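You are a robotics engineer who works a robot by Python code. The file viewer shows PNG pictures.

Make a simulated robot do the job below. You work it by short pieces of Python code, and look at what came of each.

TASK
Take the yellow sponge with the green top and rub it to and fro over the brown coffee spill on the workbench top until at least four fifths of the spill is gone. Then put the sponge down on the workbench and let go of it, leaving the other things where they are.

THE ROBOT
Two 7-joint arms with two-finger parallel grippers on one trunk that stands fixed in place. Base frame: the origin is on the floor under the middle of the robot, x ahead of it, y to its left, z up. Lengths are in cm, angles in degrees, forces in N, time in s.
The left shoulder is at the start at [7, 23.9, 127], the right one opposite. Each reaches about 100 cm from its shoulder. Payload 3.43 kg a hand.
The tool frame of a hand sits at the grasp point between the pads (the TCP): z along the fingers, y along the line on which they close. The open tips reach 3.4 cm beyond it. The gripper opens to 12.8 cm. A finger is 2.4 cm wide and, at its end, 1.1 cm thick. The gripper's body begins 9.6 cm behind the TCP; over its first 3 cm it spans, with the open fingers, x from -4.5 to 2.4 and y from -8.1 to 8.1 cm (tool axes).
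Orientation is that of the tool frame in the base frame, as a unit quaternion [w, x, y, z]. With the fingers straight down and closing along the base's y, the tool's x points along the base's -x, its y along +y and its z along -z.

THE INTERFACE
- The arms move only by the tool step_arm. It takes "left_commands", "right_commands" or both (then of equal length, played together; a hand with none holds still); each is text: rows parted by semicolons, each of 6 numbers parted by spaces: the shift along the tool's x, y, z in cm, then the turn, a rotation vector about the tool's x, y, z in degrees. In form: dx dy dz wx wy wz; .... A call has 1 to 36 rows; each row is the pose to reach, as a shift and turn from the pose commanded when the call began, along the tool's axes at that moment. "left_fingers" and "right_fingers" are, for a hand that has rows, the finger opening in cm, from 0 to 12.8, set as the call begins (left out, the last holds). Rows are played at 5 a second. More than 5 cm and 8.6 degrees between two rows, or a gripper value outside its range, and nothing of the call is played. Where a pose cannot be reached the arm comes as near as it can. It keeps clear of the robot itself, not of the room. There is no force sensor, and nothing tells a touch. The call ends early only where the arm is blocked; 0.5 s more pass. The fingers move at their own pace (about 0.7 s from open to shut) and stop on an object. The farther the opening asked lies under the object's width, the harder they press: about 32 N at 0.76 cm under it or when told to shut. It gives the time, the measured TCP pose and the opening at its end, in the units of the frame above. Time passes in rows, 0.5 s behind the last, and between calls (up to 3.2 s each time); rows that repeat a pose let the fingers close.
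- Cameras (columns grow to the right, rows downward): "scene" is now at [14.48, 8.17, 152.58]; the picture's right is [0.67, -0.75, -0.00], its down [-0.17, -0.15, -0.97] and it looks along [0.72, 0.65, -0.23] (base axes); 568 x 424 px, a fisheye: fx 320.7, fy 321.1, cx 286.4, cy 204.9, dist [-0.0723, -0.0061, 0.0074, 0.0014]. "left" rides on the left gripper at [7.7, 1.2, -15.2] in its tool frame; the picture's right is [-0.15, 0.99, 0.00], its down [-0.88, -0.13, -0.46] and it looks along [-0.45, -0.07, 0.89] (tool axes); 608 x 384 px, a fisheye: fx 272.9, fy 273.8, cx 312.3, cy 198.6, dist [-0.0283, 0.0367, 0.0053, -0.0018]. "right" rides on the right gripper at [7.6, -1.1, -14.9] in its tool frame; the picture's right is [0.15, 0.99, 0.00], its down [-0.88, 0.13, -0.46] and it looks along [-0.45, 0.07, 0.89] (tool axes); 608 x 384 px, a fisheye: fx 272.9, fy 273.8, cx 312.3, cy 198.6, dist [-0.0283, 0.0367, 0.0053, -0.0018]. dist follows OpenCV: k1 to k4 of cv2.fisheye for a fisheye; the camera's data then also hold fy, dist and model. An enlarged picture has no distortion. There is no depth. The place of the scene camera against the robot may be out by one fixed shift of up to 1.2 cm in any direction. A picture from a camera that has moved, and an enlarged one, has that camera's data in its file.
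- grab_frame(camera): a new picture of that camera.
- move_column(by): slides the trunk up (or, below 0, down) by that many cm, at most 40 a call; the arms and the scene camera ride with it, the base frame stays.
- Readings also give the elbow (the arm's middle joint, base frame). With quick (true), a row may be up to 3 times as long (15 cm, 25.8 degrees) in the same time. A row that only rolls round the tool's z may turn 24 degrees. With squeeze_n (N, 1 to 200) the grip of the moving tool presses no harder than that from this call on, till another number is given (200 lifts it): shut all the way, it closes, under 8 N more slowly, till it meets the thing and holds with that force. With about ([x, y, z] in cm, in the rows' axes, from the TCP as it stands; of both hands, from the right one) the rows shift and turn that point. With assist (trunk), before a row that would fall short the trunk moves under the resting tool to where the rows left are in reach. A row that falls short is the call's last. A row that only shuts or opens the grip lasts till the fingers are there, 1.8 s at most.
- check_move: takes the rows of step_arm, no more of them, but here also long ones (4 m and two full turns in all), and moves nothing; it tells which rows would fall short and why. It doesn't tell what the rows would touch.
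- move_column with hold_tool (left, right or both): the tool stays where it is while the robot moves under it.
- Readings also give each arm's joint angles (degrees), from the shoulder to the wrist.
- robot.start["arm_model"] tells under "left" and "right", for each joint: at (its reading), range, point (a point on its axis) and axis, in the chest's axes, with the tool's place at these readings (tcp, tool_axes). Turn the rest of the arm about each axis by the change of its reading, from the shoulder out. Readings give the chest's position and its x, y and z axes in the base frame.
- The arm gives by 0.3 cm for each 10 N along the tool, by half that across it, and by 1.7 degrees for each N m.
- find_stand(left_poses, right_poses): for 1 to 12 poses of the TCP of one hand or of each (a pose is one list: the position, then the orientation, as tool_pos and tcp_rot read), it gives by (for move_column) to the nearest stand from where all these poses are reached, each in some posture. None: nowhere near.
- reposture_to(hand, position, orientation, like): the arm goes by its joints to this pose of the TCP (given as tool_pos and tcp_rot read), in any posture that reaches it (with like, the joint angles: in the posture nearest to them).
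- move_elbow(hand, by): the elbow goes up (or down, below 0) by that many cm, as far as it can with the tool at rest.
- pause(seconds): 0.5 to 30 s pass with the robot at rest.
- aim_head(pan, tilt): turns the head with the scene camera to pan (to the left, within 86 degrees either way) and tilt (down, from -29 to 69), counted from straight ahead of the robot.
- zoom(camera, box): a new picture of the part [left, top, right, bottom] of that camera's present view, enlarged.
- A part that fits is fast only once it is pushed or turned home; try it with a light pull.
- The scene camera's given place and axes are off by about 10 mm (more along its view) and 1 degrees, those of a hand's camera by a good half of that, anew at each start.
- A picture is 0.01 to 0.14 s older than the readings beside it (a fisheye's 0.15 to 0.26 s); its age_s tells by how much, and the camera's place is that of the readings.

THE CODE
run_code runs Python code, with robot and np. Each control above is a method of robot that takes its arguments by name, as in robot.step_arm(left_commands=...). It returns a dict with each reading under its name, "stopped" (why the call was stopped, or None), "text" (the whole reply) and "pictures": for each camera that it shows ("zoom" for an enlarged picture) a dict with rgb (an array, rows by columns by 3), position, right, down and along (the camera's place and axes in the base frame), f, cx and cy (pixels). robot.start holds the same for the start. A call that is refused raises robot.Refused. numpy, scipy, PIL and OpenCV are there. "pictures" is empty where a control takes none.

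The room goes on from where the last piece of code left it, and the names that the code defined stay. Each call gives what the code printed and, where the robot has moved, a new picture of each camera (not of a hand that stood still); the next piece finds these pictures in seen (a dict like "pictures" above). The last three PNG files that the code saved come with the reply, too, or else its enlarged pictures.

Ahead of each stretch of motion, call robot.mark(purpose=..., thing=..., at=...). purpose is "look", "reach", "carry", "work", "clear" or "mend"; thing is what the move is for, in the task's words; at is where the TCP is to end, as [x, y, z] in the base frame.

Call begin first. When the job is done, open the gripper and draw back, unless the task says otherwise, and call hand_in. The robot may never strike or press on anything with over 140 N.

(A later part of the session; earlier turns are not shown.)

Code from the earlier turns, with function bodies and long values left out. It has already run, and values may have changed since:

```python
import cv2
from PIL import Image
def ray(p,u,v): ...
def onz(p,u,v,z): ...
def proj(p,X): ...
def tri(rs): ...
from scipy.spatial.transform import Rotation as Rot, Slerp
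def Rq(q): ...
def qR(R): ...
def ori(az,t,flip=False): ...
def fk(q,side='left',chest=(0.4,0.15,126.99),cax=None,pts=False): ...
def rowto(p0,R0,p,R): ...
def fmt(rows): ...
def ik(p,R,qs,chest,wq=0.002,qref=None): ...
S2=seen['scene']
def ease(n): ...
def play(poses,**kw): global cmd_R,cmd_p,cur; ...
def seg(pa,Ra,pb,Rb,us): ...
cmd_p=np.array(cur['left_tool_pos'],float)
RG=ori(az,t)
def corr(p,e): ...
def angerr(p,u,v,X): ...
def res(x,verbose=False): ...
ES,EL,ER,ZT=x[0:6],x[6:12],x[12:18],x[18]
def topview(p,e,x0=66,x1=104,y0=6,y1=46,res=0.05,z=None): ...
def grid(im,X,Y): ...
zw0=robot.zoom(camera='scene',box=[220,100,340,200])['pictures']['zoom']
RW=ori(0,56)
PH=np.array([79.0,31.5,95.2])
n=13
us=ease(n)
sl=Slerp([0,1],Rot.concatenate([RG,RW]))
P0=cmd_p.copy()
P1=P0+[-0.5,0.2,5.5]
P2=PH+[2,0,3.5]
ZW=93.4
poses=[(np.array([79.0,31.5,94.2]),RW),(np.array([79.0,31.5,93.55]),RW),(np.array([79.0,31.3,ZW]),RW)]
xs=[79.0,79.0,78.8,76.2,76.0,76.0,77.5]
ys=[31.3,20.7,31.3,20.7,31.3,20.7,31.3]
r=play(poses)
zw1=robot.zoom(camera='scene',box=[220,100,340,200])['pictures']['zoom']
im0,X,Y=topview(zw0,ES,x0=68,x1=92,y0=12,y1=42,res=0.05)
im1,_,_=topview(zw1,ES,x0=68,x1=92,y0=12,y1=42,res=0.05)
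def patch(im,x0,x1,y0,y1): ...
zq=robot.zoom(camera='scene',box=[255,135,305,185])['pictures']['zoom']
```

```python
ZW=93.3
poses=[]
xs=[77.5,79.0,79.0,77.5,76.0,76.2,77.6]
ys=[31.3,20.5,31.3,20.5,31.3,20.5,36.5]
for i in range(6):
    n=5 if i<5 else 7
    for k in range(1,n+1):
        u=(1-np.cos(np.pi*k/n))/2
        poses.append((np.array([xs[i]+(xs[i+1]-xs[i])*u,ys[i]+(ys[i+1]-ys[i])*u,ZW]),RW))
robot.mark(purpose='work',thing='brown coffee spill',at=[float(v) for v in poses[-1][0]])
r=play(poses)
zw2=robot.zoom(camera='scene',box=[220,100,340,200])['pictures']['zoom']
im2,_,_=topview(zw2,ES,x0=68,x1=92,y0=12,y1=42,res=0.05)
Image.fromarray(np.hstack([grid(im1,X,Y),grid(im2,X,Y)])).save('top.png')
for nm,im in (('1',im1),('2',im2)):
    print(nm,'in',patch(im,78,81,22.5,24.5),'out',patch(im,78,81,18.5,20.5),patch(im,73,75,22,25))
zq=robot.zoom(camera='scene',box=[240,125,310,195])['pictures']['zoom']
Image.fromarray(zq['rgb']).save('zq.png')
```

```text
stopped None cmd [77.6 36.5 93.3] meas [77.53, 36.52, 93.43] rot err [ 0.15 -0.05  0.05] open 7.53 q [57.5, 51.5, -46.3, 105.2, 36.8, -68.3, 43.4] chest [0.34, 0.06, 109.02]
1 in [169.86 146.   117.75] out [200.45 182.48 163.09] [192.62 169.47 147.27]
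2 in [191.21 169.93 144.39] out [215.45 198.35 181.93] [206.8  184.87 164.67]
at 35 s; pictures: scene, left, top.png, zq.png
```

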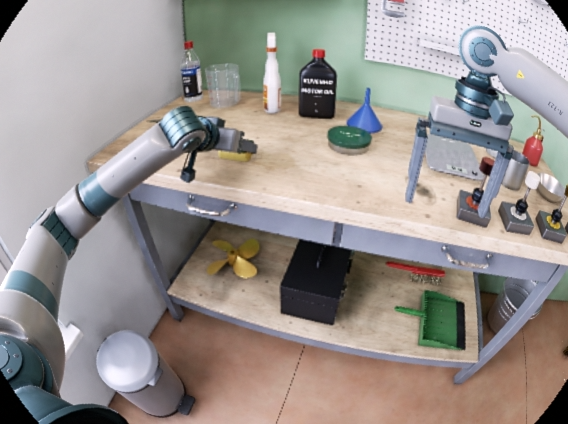

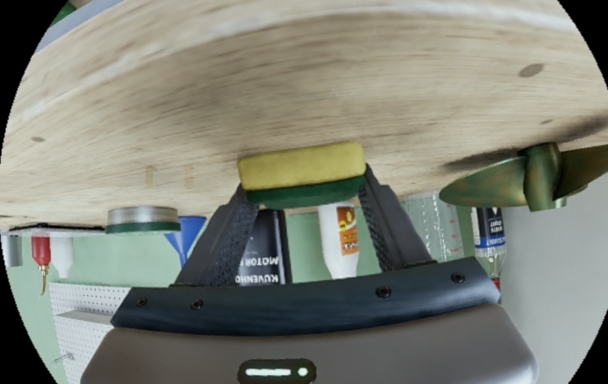

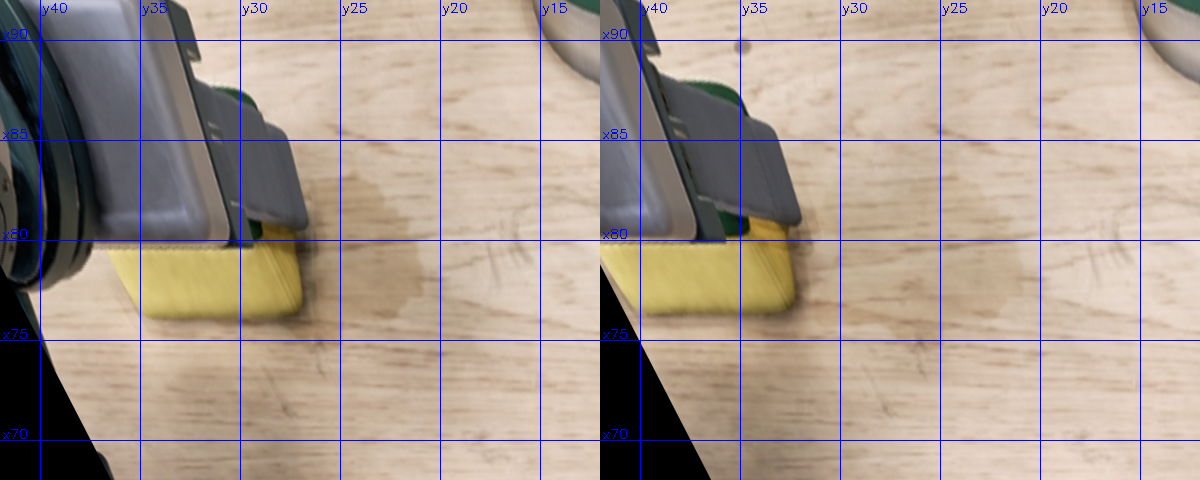

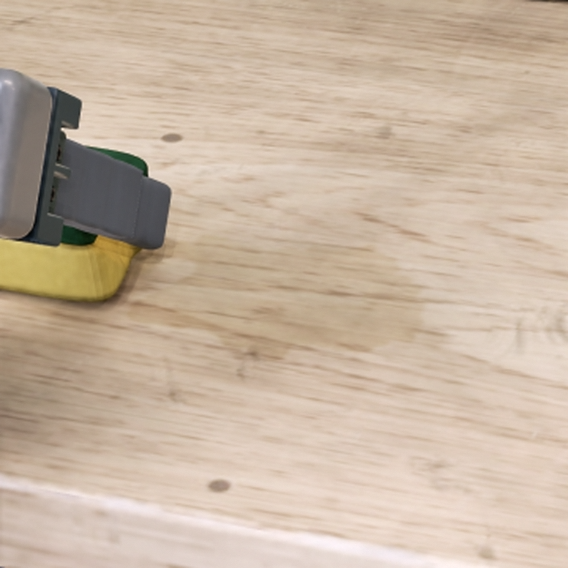

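```python
def lin(im): 
    a=im/255.;return np.where(a<0.04045,a/12.92,((a+0.055)/1.055)**2.4)
def prof(im):
    a=lin(im.astype(float));rows=(X[:,0]>77.5)&(X[:,0]<80)
    p=a[rows].mean(0);return np.log(p[:,0]/p[:,2]),np.log(p[:,1])
yy=Y[0]
for yv in np.arange(30,16,-0.75):
    j=(abs(yy-yv)<0.3)
    print('%.2f'%yv,*['%.3f/%.3f'%(prof(im)[0][j].mean(),prof(im)[1][j].mean()) for im in (im0,im1,im2)])
def br(im):
    a=cv2.GaussianBlur(lin(im.astype(float)),(0,0),4);return np.log(a[...,0]/(a[...,2]+1e-4))
out=np.hstack([np.clip((br(im)-0.25)/0.7,0,1) for im in (im0,im1,im2)])
Image.fromarray((255*out).astype(np.uint8)).save('br.png')
```

```text
30.00 2.090/-2.625 1.332/-0.972 0.652/-0.947
29.25 3.123/-3.499 1.511/-1.088 0.635/-0.911
28.50 3.206/-3.676 1.713/-1.254 0.633/-0.927
27.75 3.283/-3.664 1.917/-1.544 0.627/-0.898
27.00 3.277/-3.744 1.372/-2.574 0.653/-0.935
26.25 3.250/-3.836 0.872/-1.938 0.662/-0.978
25.50 3.279/-3.766 0.823/-1.344 0.623/-0.904
24.75 3.274/-3.784 0.794/-1.275 0.640/-0.956
24.00 3.276/-3.684 0.792/-1.241 0.623/-0.930
23.25 3.196/-3.577 0.820/-1.280 0.644/-0.952
22.50 2.972/-3.126 0.818/-1.236 0.628/-0.890
21.75 1.011/-1.363 0.803/-1.180 0.615/-0.847
21.00 0.386/-0.574 0.633/-0.998 0.523/-0.754
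20.25 0.399/-0.587 0.507/-0.858 0.431/-0.662
19.50 0.363/-0.531 0.472/-0.779 0.373/-0.558
18.75 0.360/-0.514 0.451/-0.733 0.365/-0.521
18.00 0.334/-0.473 0.414/-0.659 0.342/-0.488
17.25 0.341/-0.513 0.413/-0.685 0.349/-0.533
16.50 0.329/-0.473 0.387/-0.618 0.334/-0.475
code30:12: RuntimeWarning: divide by zero encountered in log
  a=cv2.GaussianBlur(lin(im.astype(float)),(0,0),4);return np.log(a[...,0]/(a[...,2]+1e-4))
at 35 s; pictures: br.png
```

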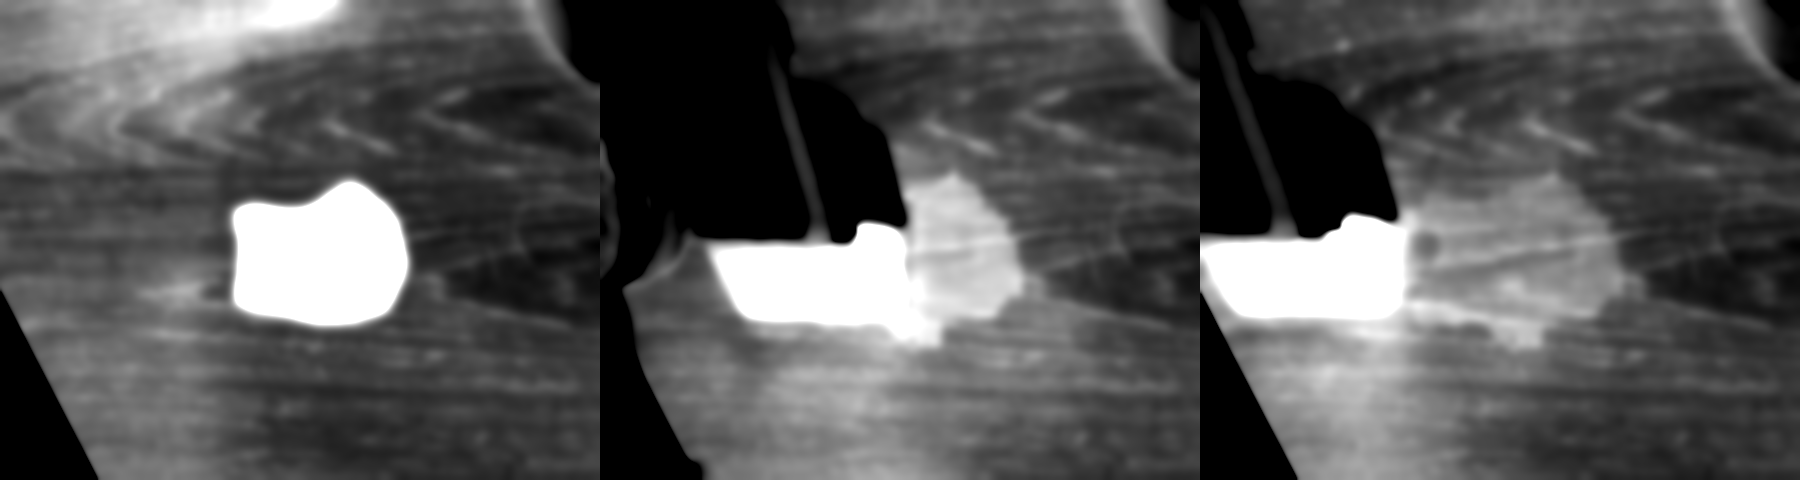

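```python
def rub(xs,ys,ns,z):
    poses=[]
    for i,n in enumerate(ns):
        for k in range(1,n+1):
            u=(1-np.cos(np.pi*k/n))/2
            poses.append((np.array([xs[i]+(xs[i+1]-xs[i])*u,ys[i]+(ys[i+1]-ys[i])*u,z]),RW))
    robot.mark(purpose='work',thing='brown coffee spill',at=[float(v) for v in poses[-1][0]])
    return play(poses)
r=rub([77.6,78.8,78.6,77.5,76.2,76.2,77.5,78.4,77.6],[36.5,21,30.8,21,30.8,21,30.8,21,36.5],[6,4,4,4,4,4,4,6],93.25)
zw3=robot.zoom(camera='scene',box=[220,100,340,200])['pictures']['zoom']
im3,_,_=topview(zw3,ES,x0=68,x1=92,y0=12,y1=42,res=0.05)
for yv in np.arange(30,17,-0.75):
    j=(abs(yy-yv)<0.3)
    print('%.2f'%yv,*['%.3f/%.3f'%(prof(im)[0][j].mean(),prof(im)[1][j].mean()) for im in (im0,im2,im3)])
out=np.hstack([np.clip((br(im+1e-3)-0.25)/0.7,0,1) for im in (im2,im3)])
Image.fromarray(np.vstack([np.hstack([im2,im3]),np.repeat((255*out).astype(np.uint8)[...,None],3,2)])).save('br.png')
```

```text
stopped None cmd [77.6  36.5  93.25] meas [77.88, 36.35, 93.46] rot err [ 0.15 -0.21  0.05] open 7.53 q [58.0, 51.2, -46.6, 104.9, 36.8, -68.4, 43.4] chest [0.4, 0.01, 108.86]
30.00 2.090/-2.625 0.652/-0.947 0.574/-0.881
29.25 3.123/-3.499 0.635/-0.911 0.550/-0.842
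28.50 3.206/-3.676 0.633/-0.927 0.550/-0.859
27.75 3.283/-3.664 0.627/-0.898 0.547/-0.833
27.00 3.277/-3.744 0.653/-0.935 0.572/-0.866
26.25 3.250/-3.836 0.662/-0.978 0.582/-0.909
25.50 3.279/-3.766 0.623/-0.904 0.537/-0.849
24.75 3.274/-3.784 0.640/-0.956 0.545/-0.895
24.00 3.276/-3.684 0.623/-0.930 0.532/-0.862
23.25 3.196/-3.577 0.644/-0.952 0.551/-0.874
22.50 2.972/-3.126 0.628/-0.890 0.540/-0.814
21.75 1.011/-1.363 0.615/-0.847 0.523/-0.767
21.00 0.386/-0.574 0.523/-0.754 0.474/-0.715
20.25 0.399/-0.587 0.431/-0.662 0.430/-0.661
19.50 0.363/-0.531 0.373/-0.558 0.374/-0.553
18.75 0.360/-0.514 0.365/-0.521 0.362/-0.521
18.00 0.334/-0.473 0.342/-0.488 0.345/-0.490
17.25 0.341/-0.513 0.349/-0.533 0.350/-0.530
at 43 s; pictures: scene, br.png
```

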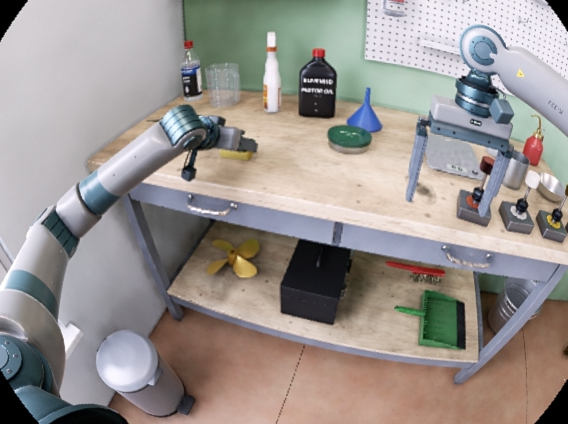

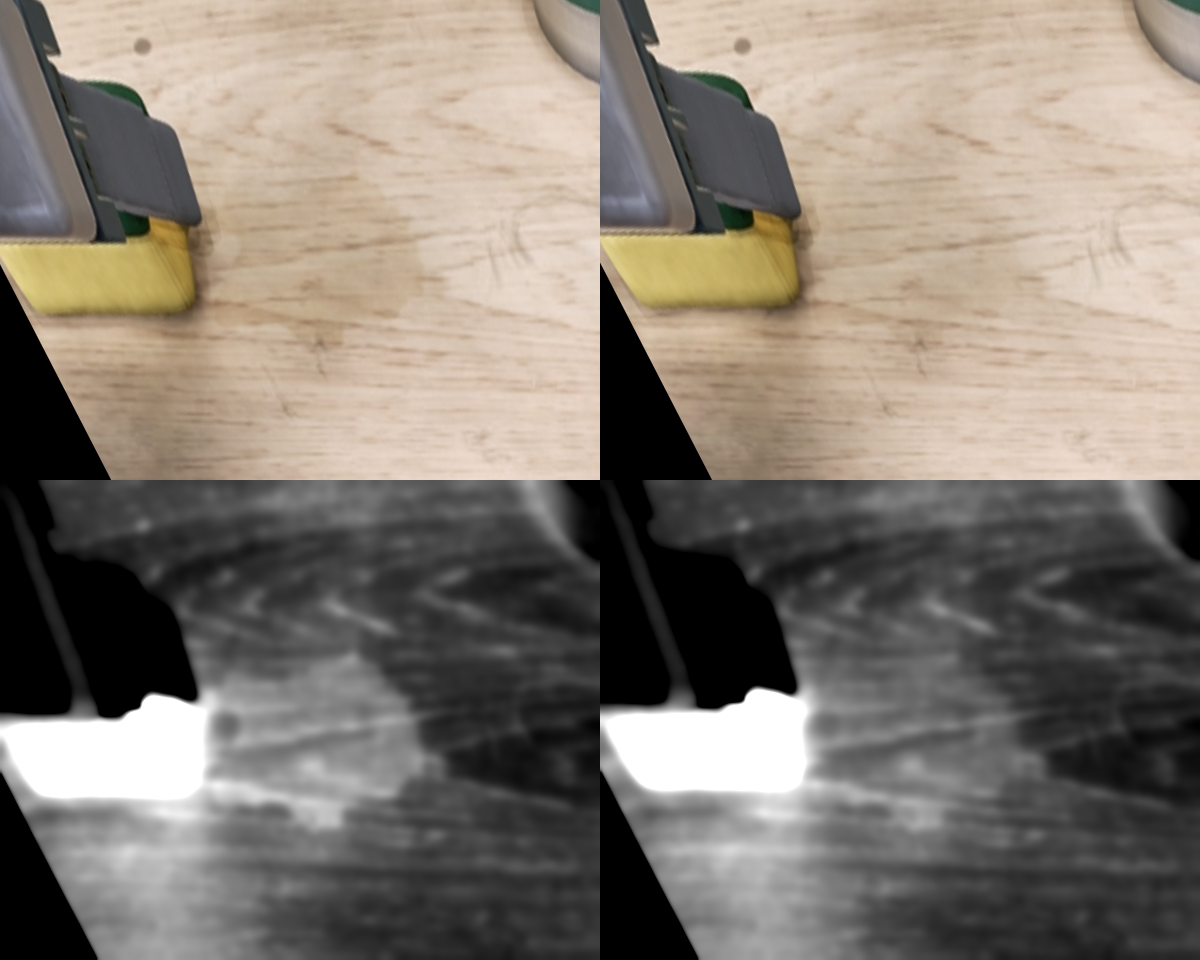

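```python
d=br(im2+1e-3)-br(im3+1e-3)
Image.fromarray((255*np.clip(d/0.15+0.15,0,1)).astype(np.uint8)).resize((900,720)).save('d.png')
for (xa,xb,ya,yb) in ((81.5,82.5,23.5,25),(79,80,23,28),(76.5,77.5,23,28),(74.9,75.6,25.3,26.8),(78,80,21.4,22)):
    print((xa,xb,ya,yb),d[(X>xa)&(X<xb)&(Y>ya)&(Y<yb)].mean())
zq=robot.zoom(camera='scene',box=[200,90,380,230])['pictures']['zoom']
Image.fromarray(zq['rgb']).resize((900,900),Image.BICUBIC).save('zq.png')
```

```text
(81.5, 82.5, 23.5, 25) 0.09326801794643134
(79, 80, 23, 28) 0.08679408074711717
(76.5, 77.5, 23, 28) 0.10041249110282206
(74.9, 75.6, 25.3, 26.8) 0.08259306837856206
(78, 80, 21.4, 22) 0.08909367618000834
at 43 s; pictures: d.png, zq.png
```

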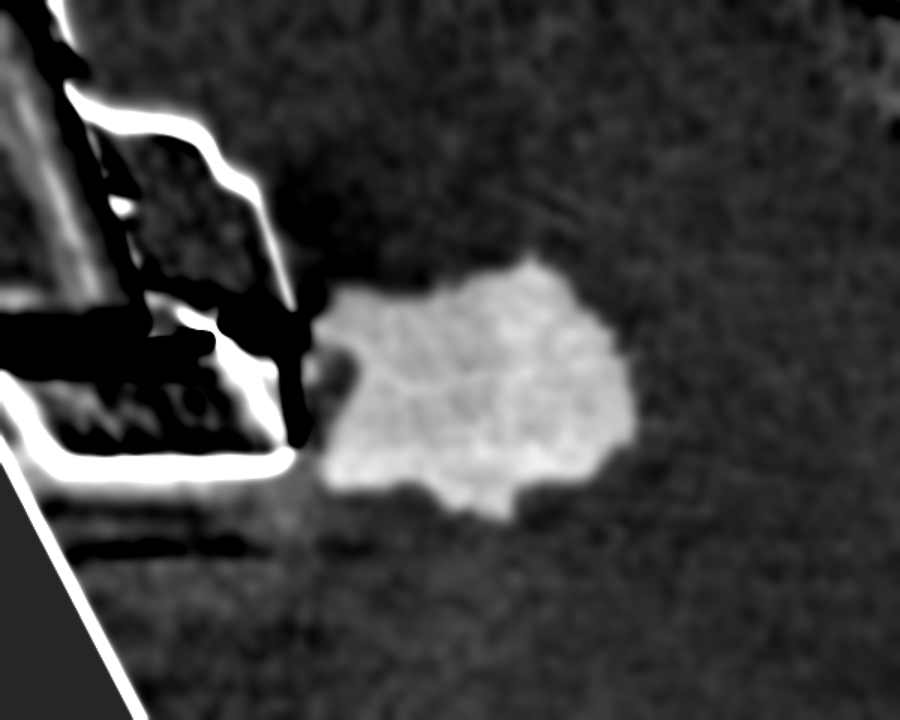

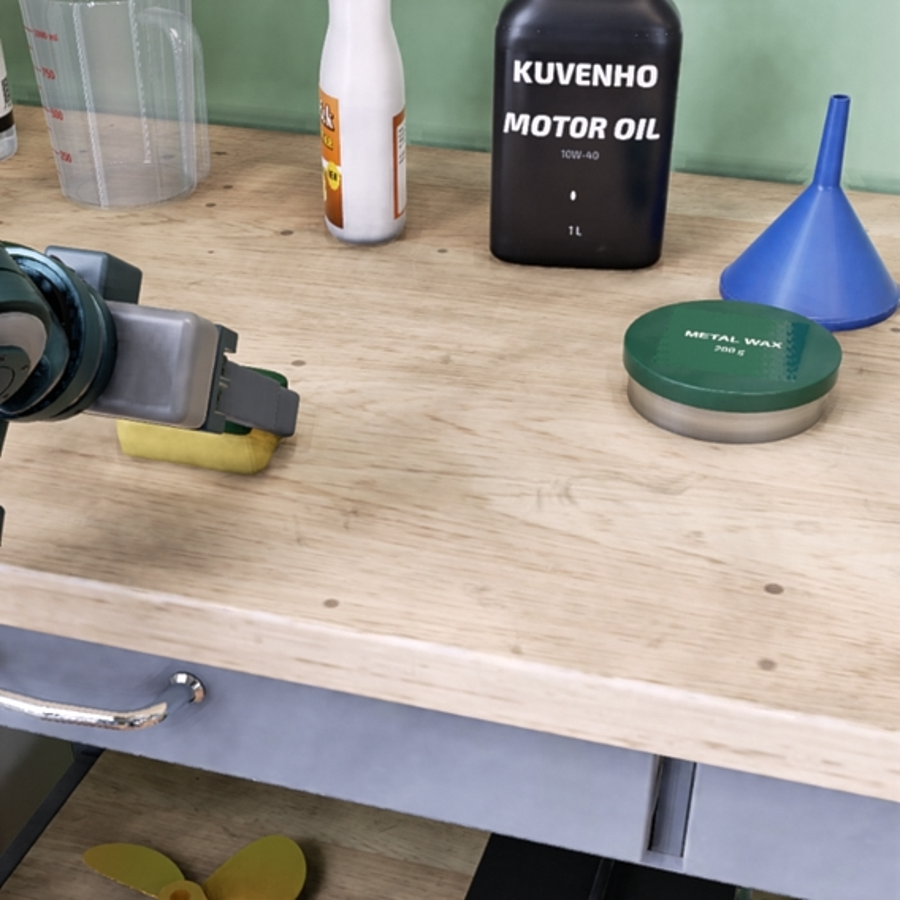

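```python
PE=np.array([69.0,36.5,105.0])
robot.mark(purpose='clear',thing='yellow sponge with the green top',at=[float(v) for v in PE])
P0=np.array([77.6,36.5,93.7])
poses=[(np.array([77.6,36.5,93.5]),RW),(P0,RW),(P0,RW)]
P1=P0+[-1,0,4.5]
for u in ease(7):
    poses.append(((1-u)**2*P0+2*u*(1-u)*P1+u*u*PE,RW))
r=play(poses,left_fingers=12.0)
zw4=robot.zoom(camera='scene',box=[220,100,340,200])['pictures']['zoom']
im4,_,_=topview(zw4,ES,x0=68,x1=92,y0=12,y1=42,res=0.05)
for yv in np.arange(30,17,-1.5):
    j=(abs(yy-yv)<0.3)
    print('%.2f'%yv,*['%.3f/%.3f'%(prof(im)[0][j].mean(),prof(im)[1][j].mean()) for im in (im0,im3,im4)])
Image.fromarray(np.hstack([im0,im4])).save('cmp.png')
zq=robot.zoom(camera='scene',box=[130,30,400,230])['pictures']['zoom']
Image.fromarray(zq['rgb']).resize((900,900),Image.BICUBIC).save('zq.png')
S4=robot.grab_frame(camera='scene')['pictures']['scene']
Image.fromarray(np.vstack([S2['rgb'][20:260],S4['rgb'][20:260]])).resize((1136,960),Image.BICUBIC).save('ba.png')
```

```text
stopped None cmd [ 69.   36.5 105. ] meas [69.02, 36.51, 105.04] rot err [ 0.2  -0.21 -0.11] open 11.99 q [66.9, 58.0, -42.1, 119.7, 48.2, -83.7, 47.2] chest [0.4, 0.12, 108.77]
30.00 2.090/-2.625 0.574/-0.881 0.471/-0.676
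28.50 3.206/-3.676 0.550/-0.859 0.455/-0.674
27.00 3.277/-3.744 0.572/-0.866 0.502/-0.748
25.50 3.279/-3.766 0.537/-0.849 0.494/-0.772
24.00 3.276/-3.684 0.532/-0.862 0.519/-0.860
22.50 2.972/-3.126 0.540/-0.814 0.554/-0.893
21.00 0.386/-0.574 0.474/-0.715 0.514/-0.836
19.50 0.363/-0.531 0.374/-0.553 0.434/-0.698
18.00 0.334/-0.473 0.345/-0.490 0.384/-0.595
at 45 s; pictures: scene, left, cmp.png, zq.png, ba.png
```

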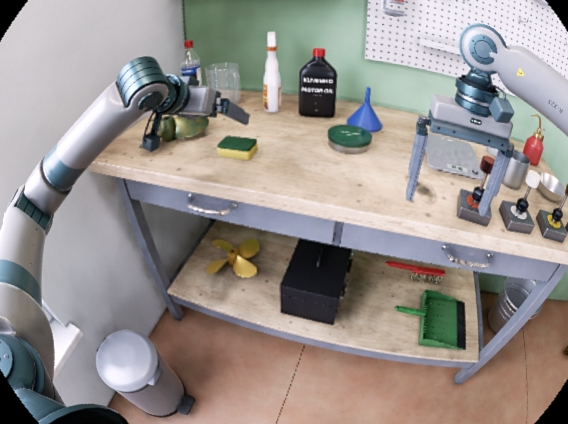

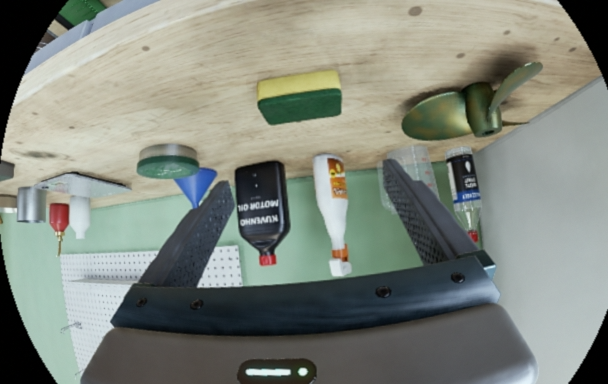

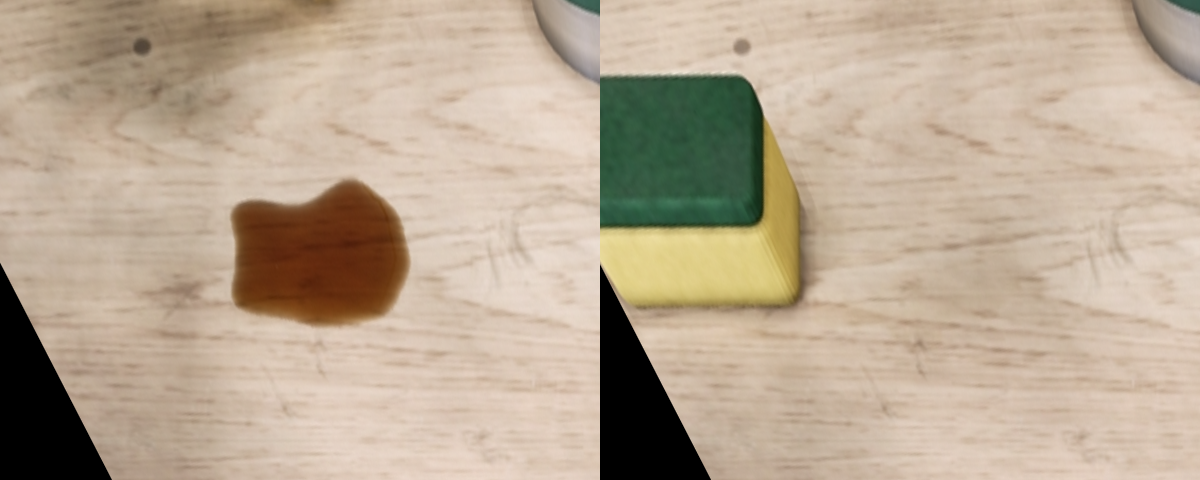

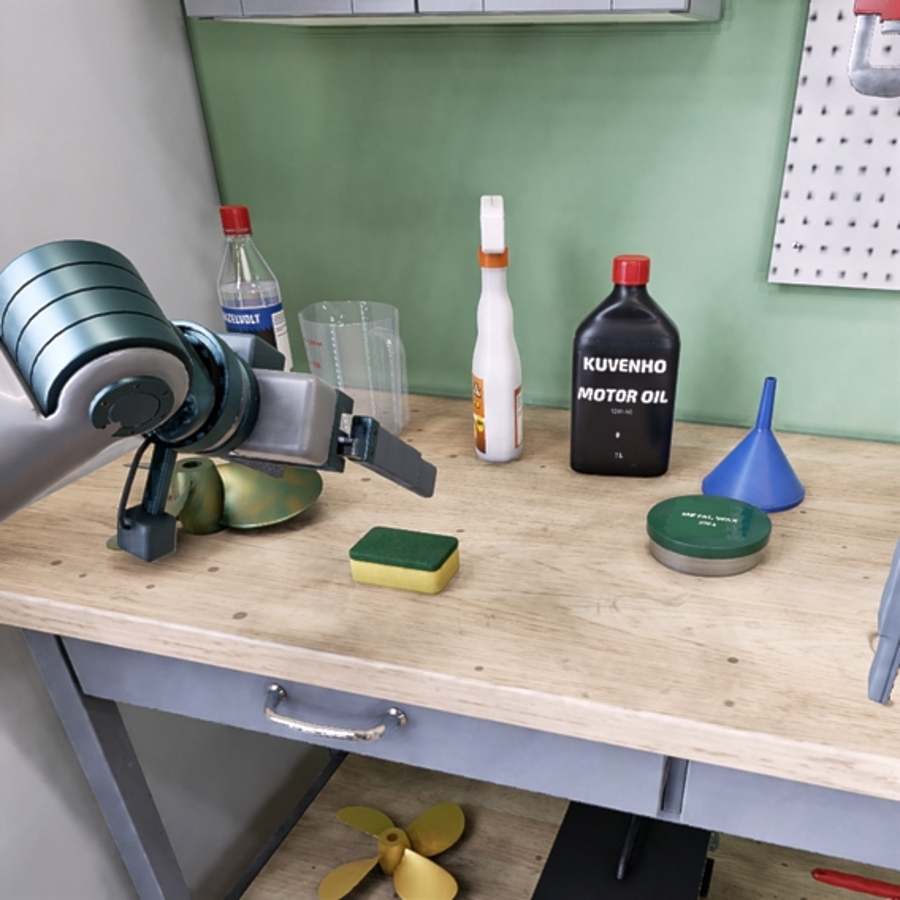

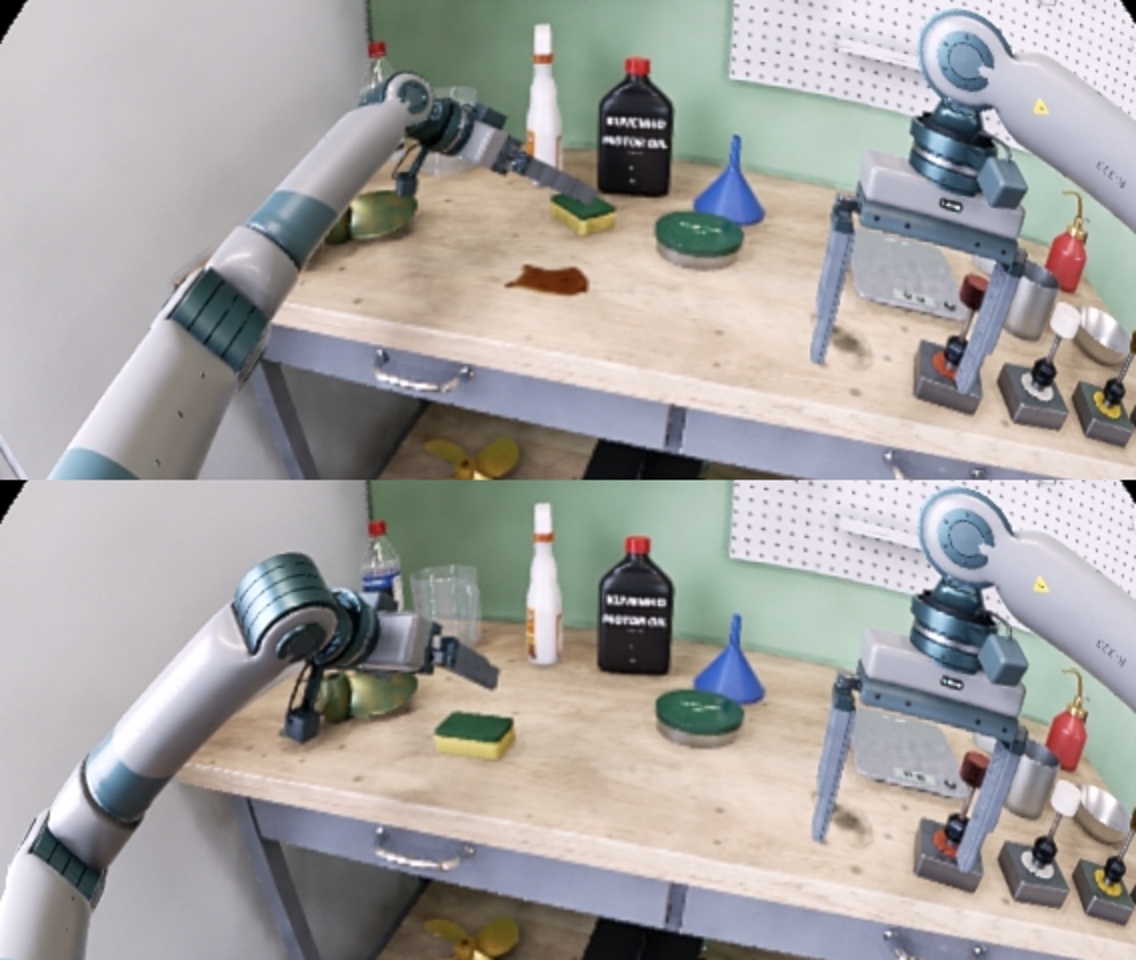

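Request:
hand_in()

```text
Handed in.
```

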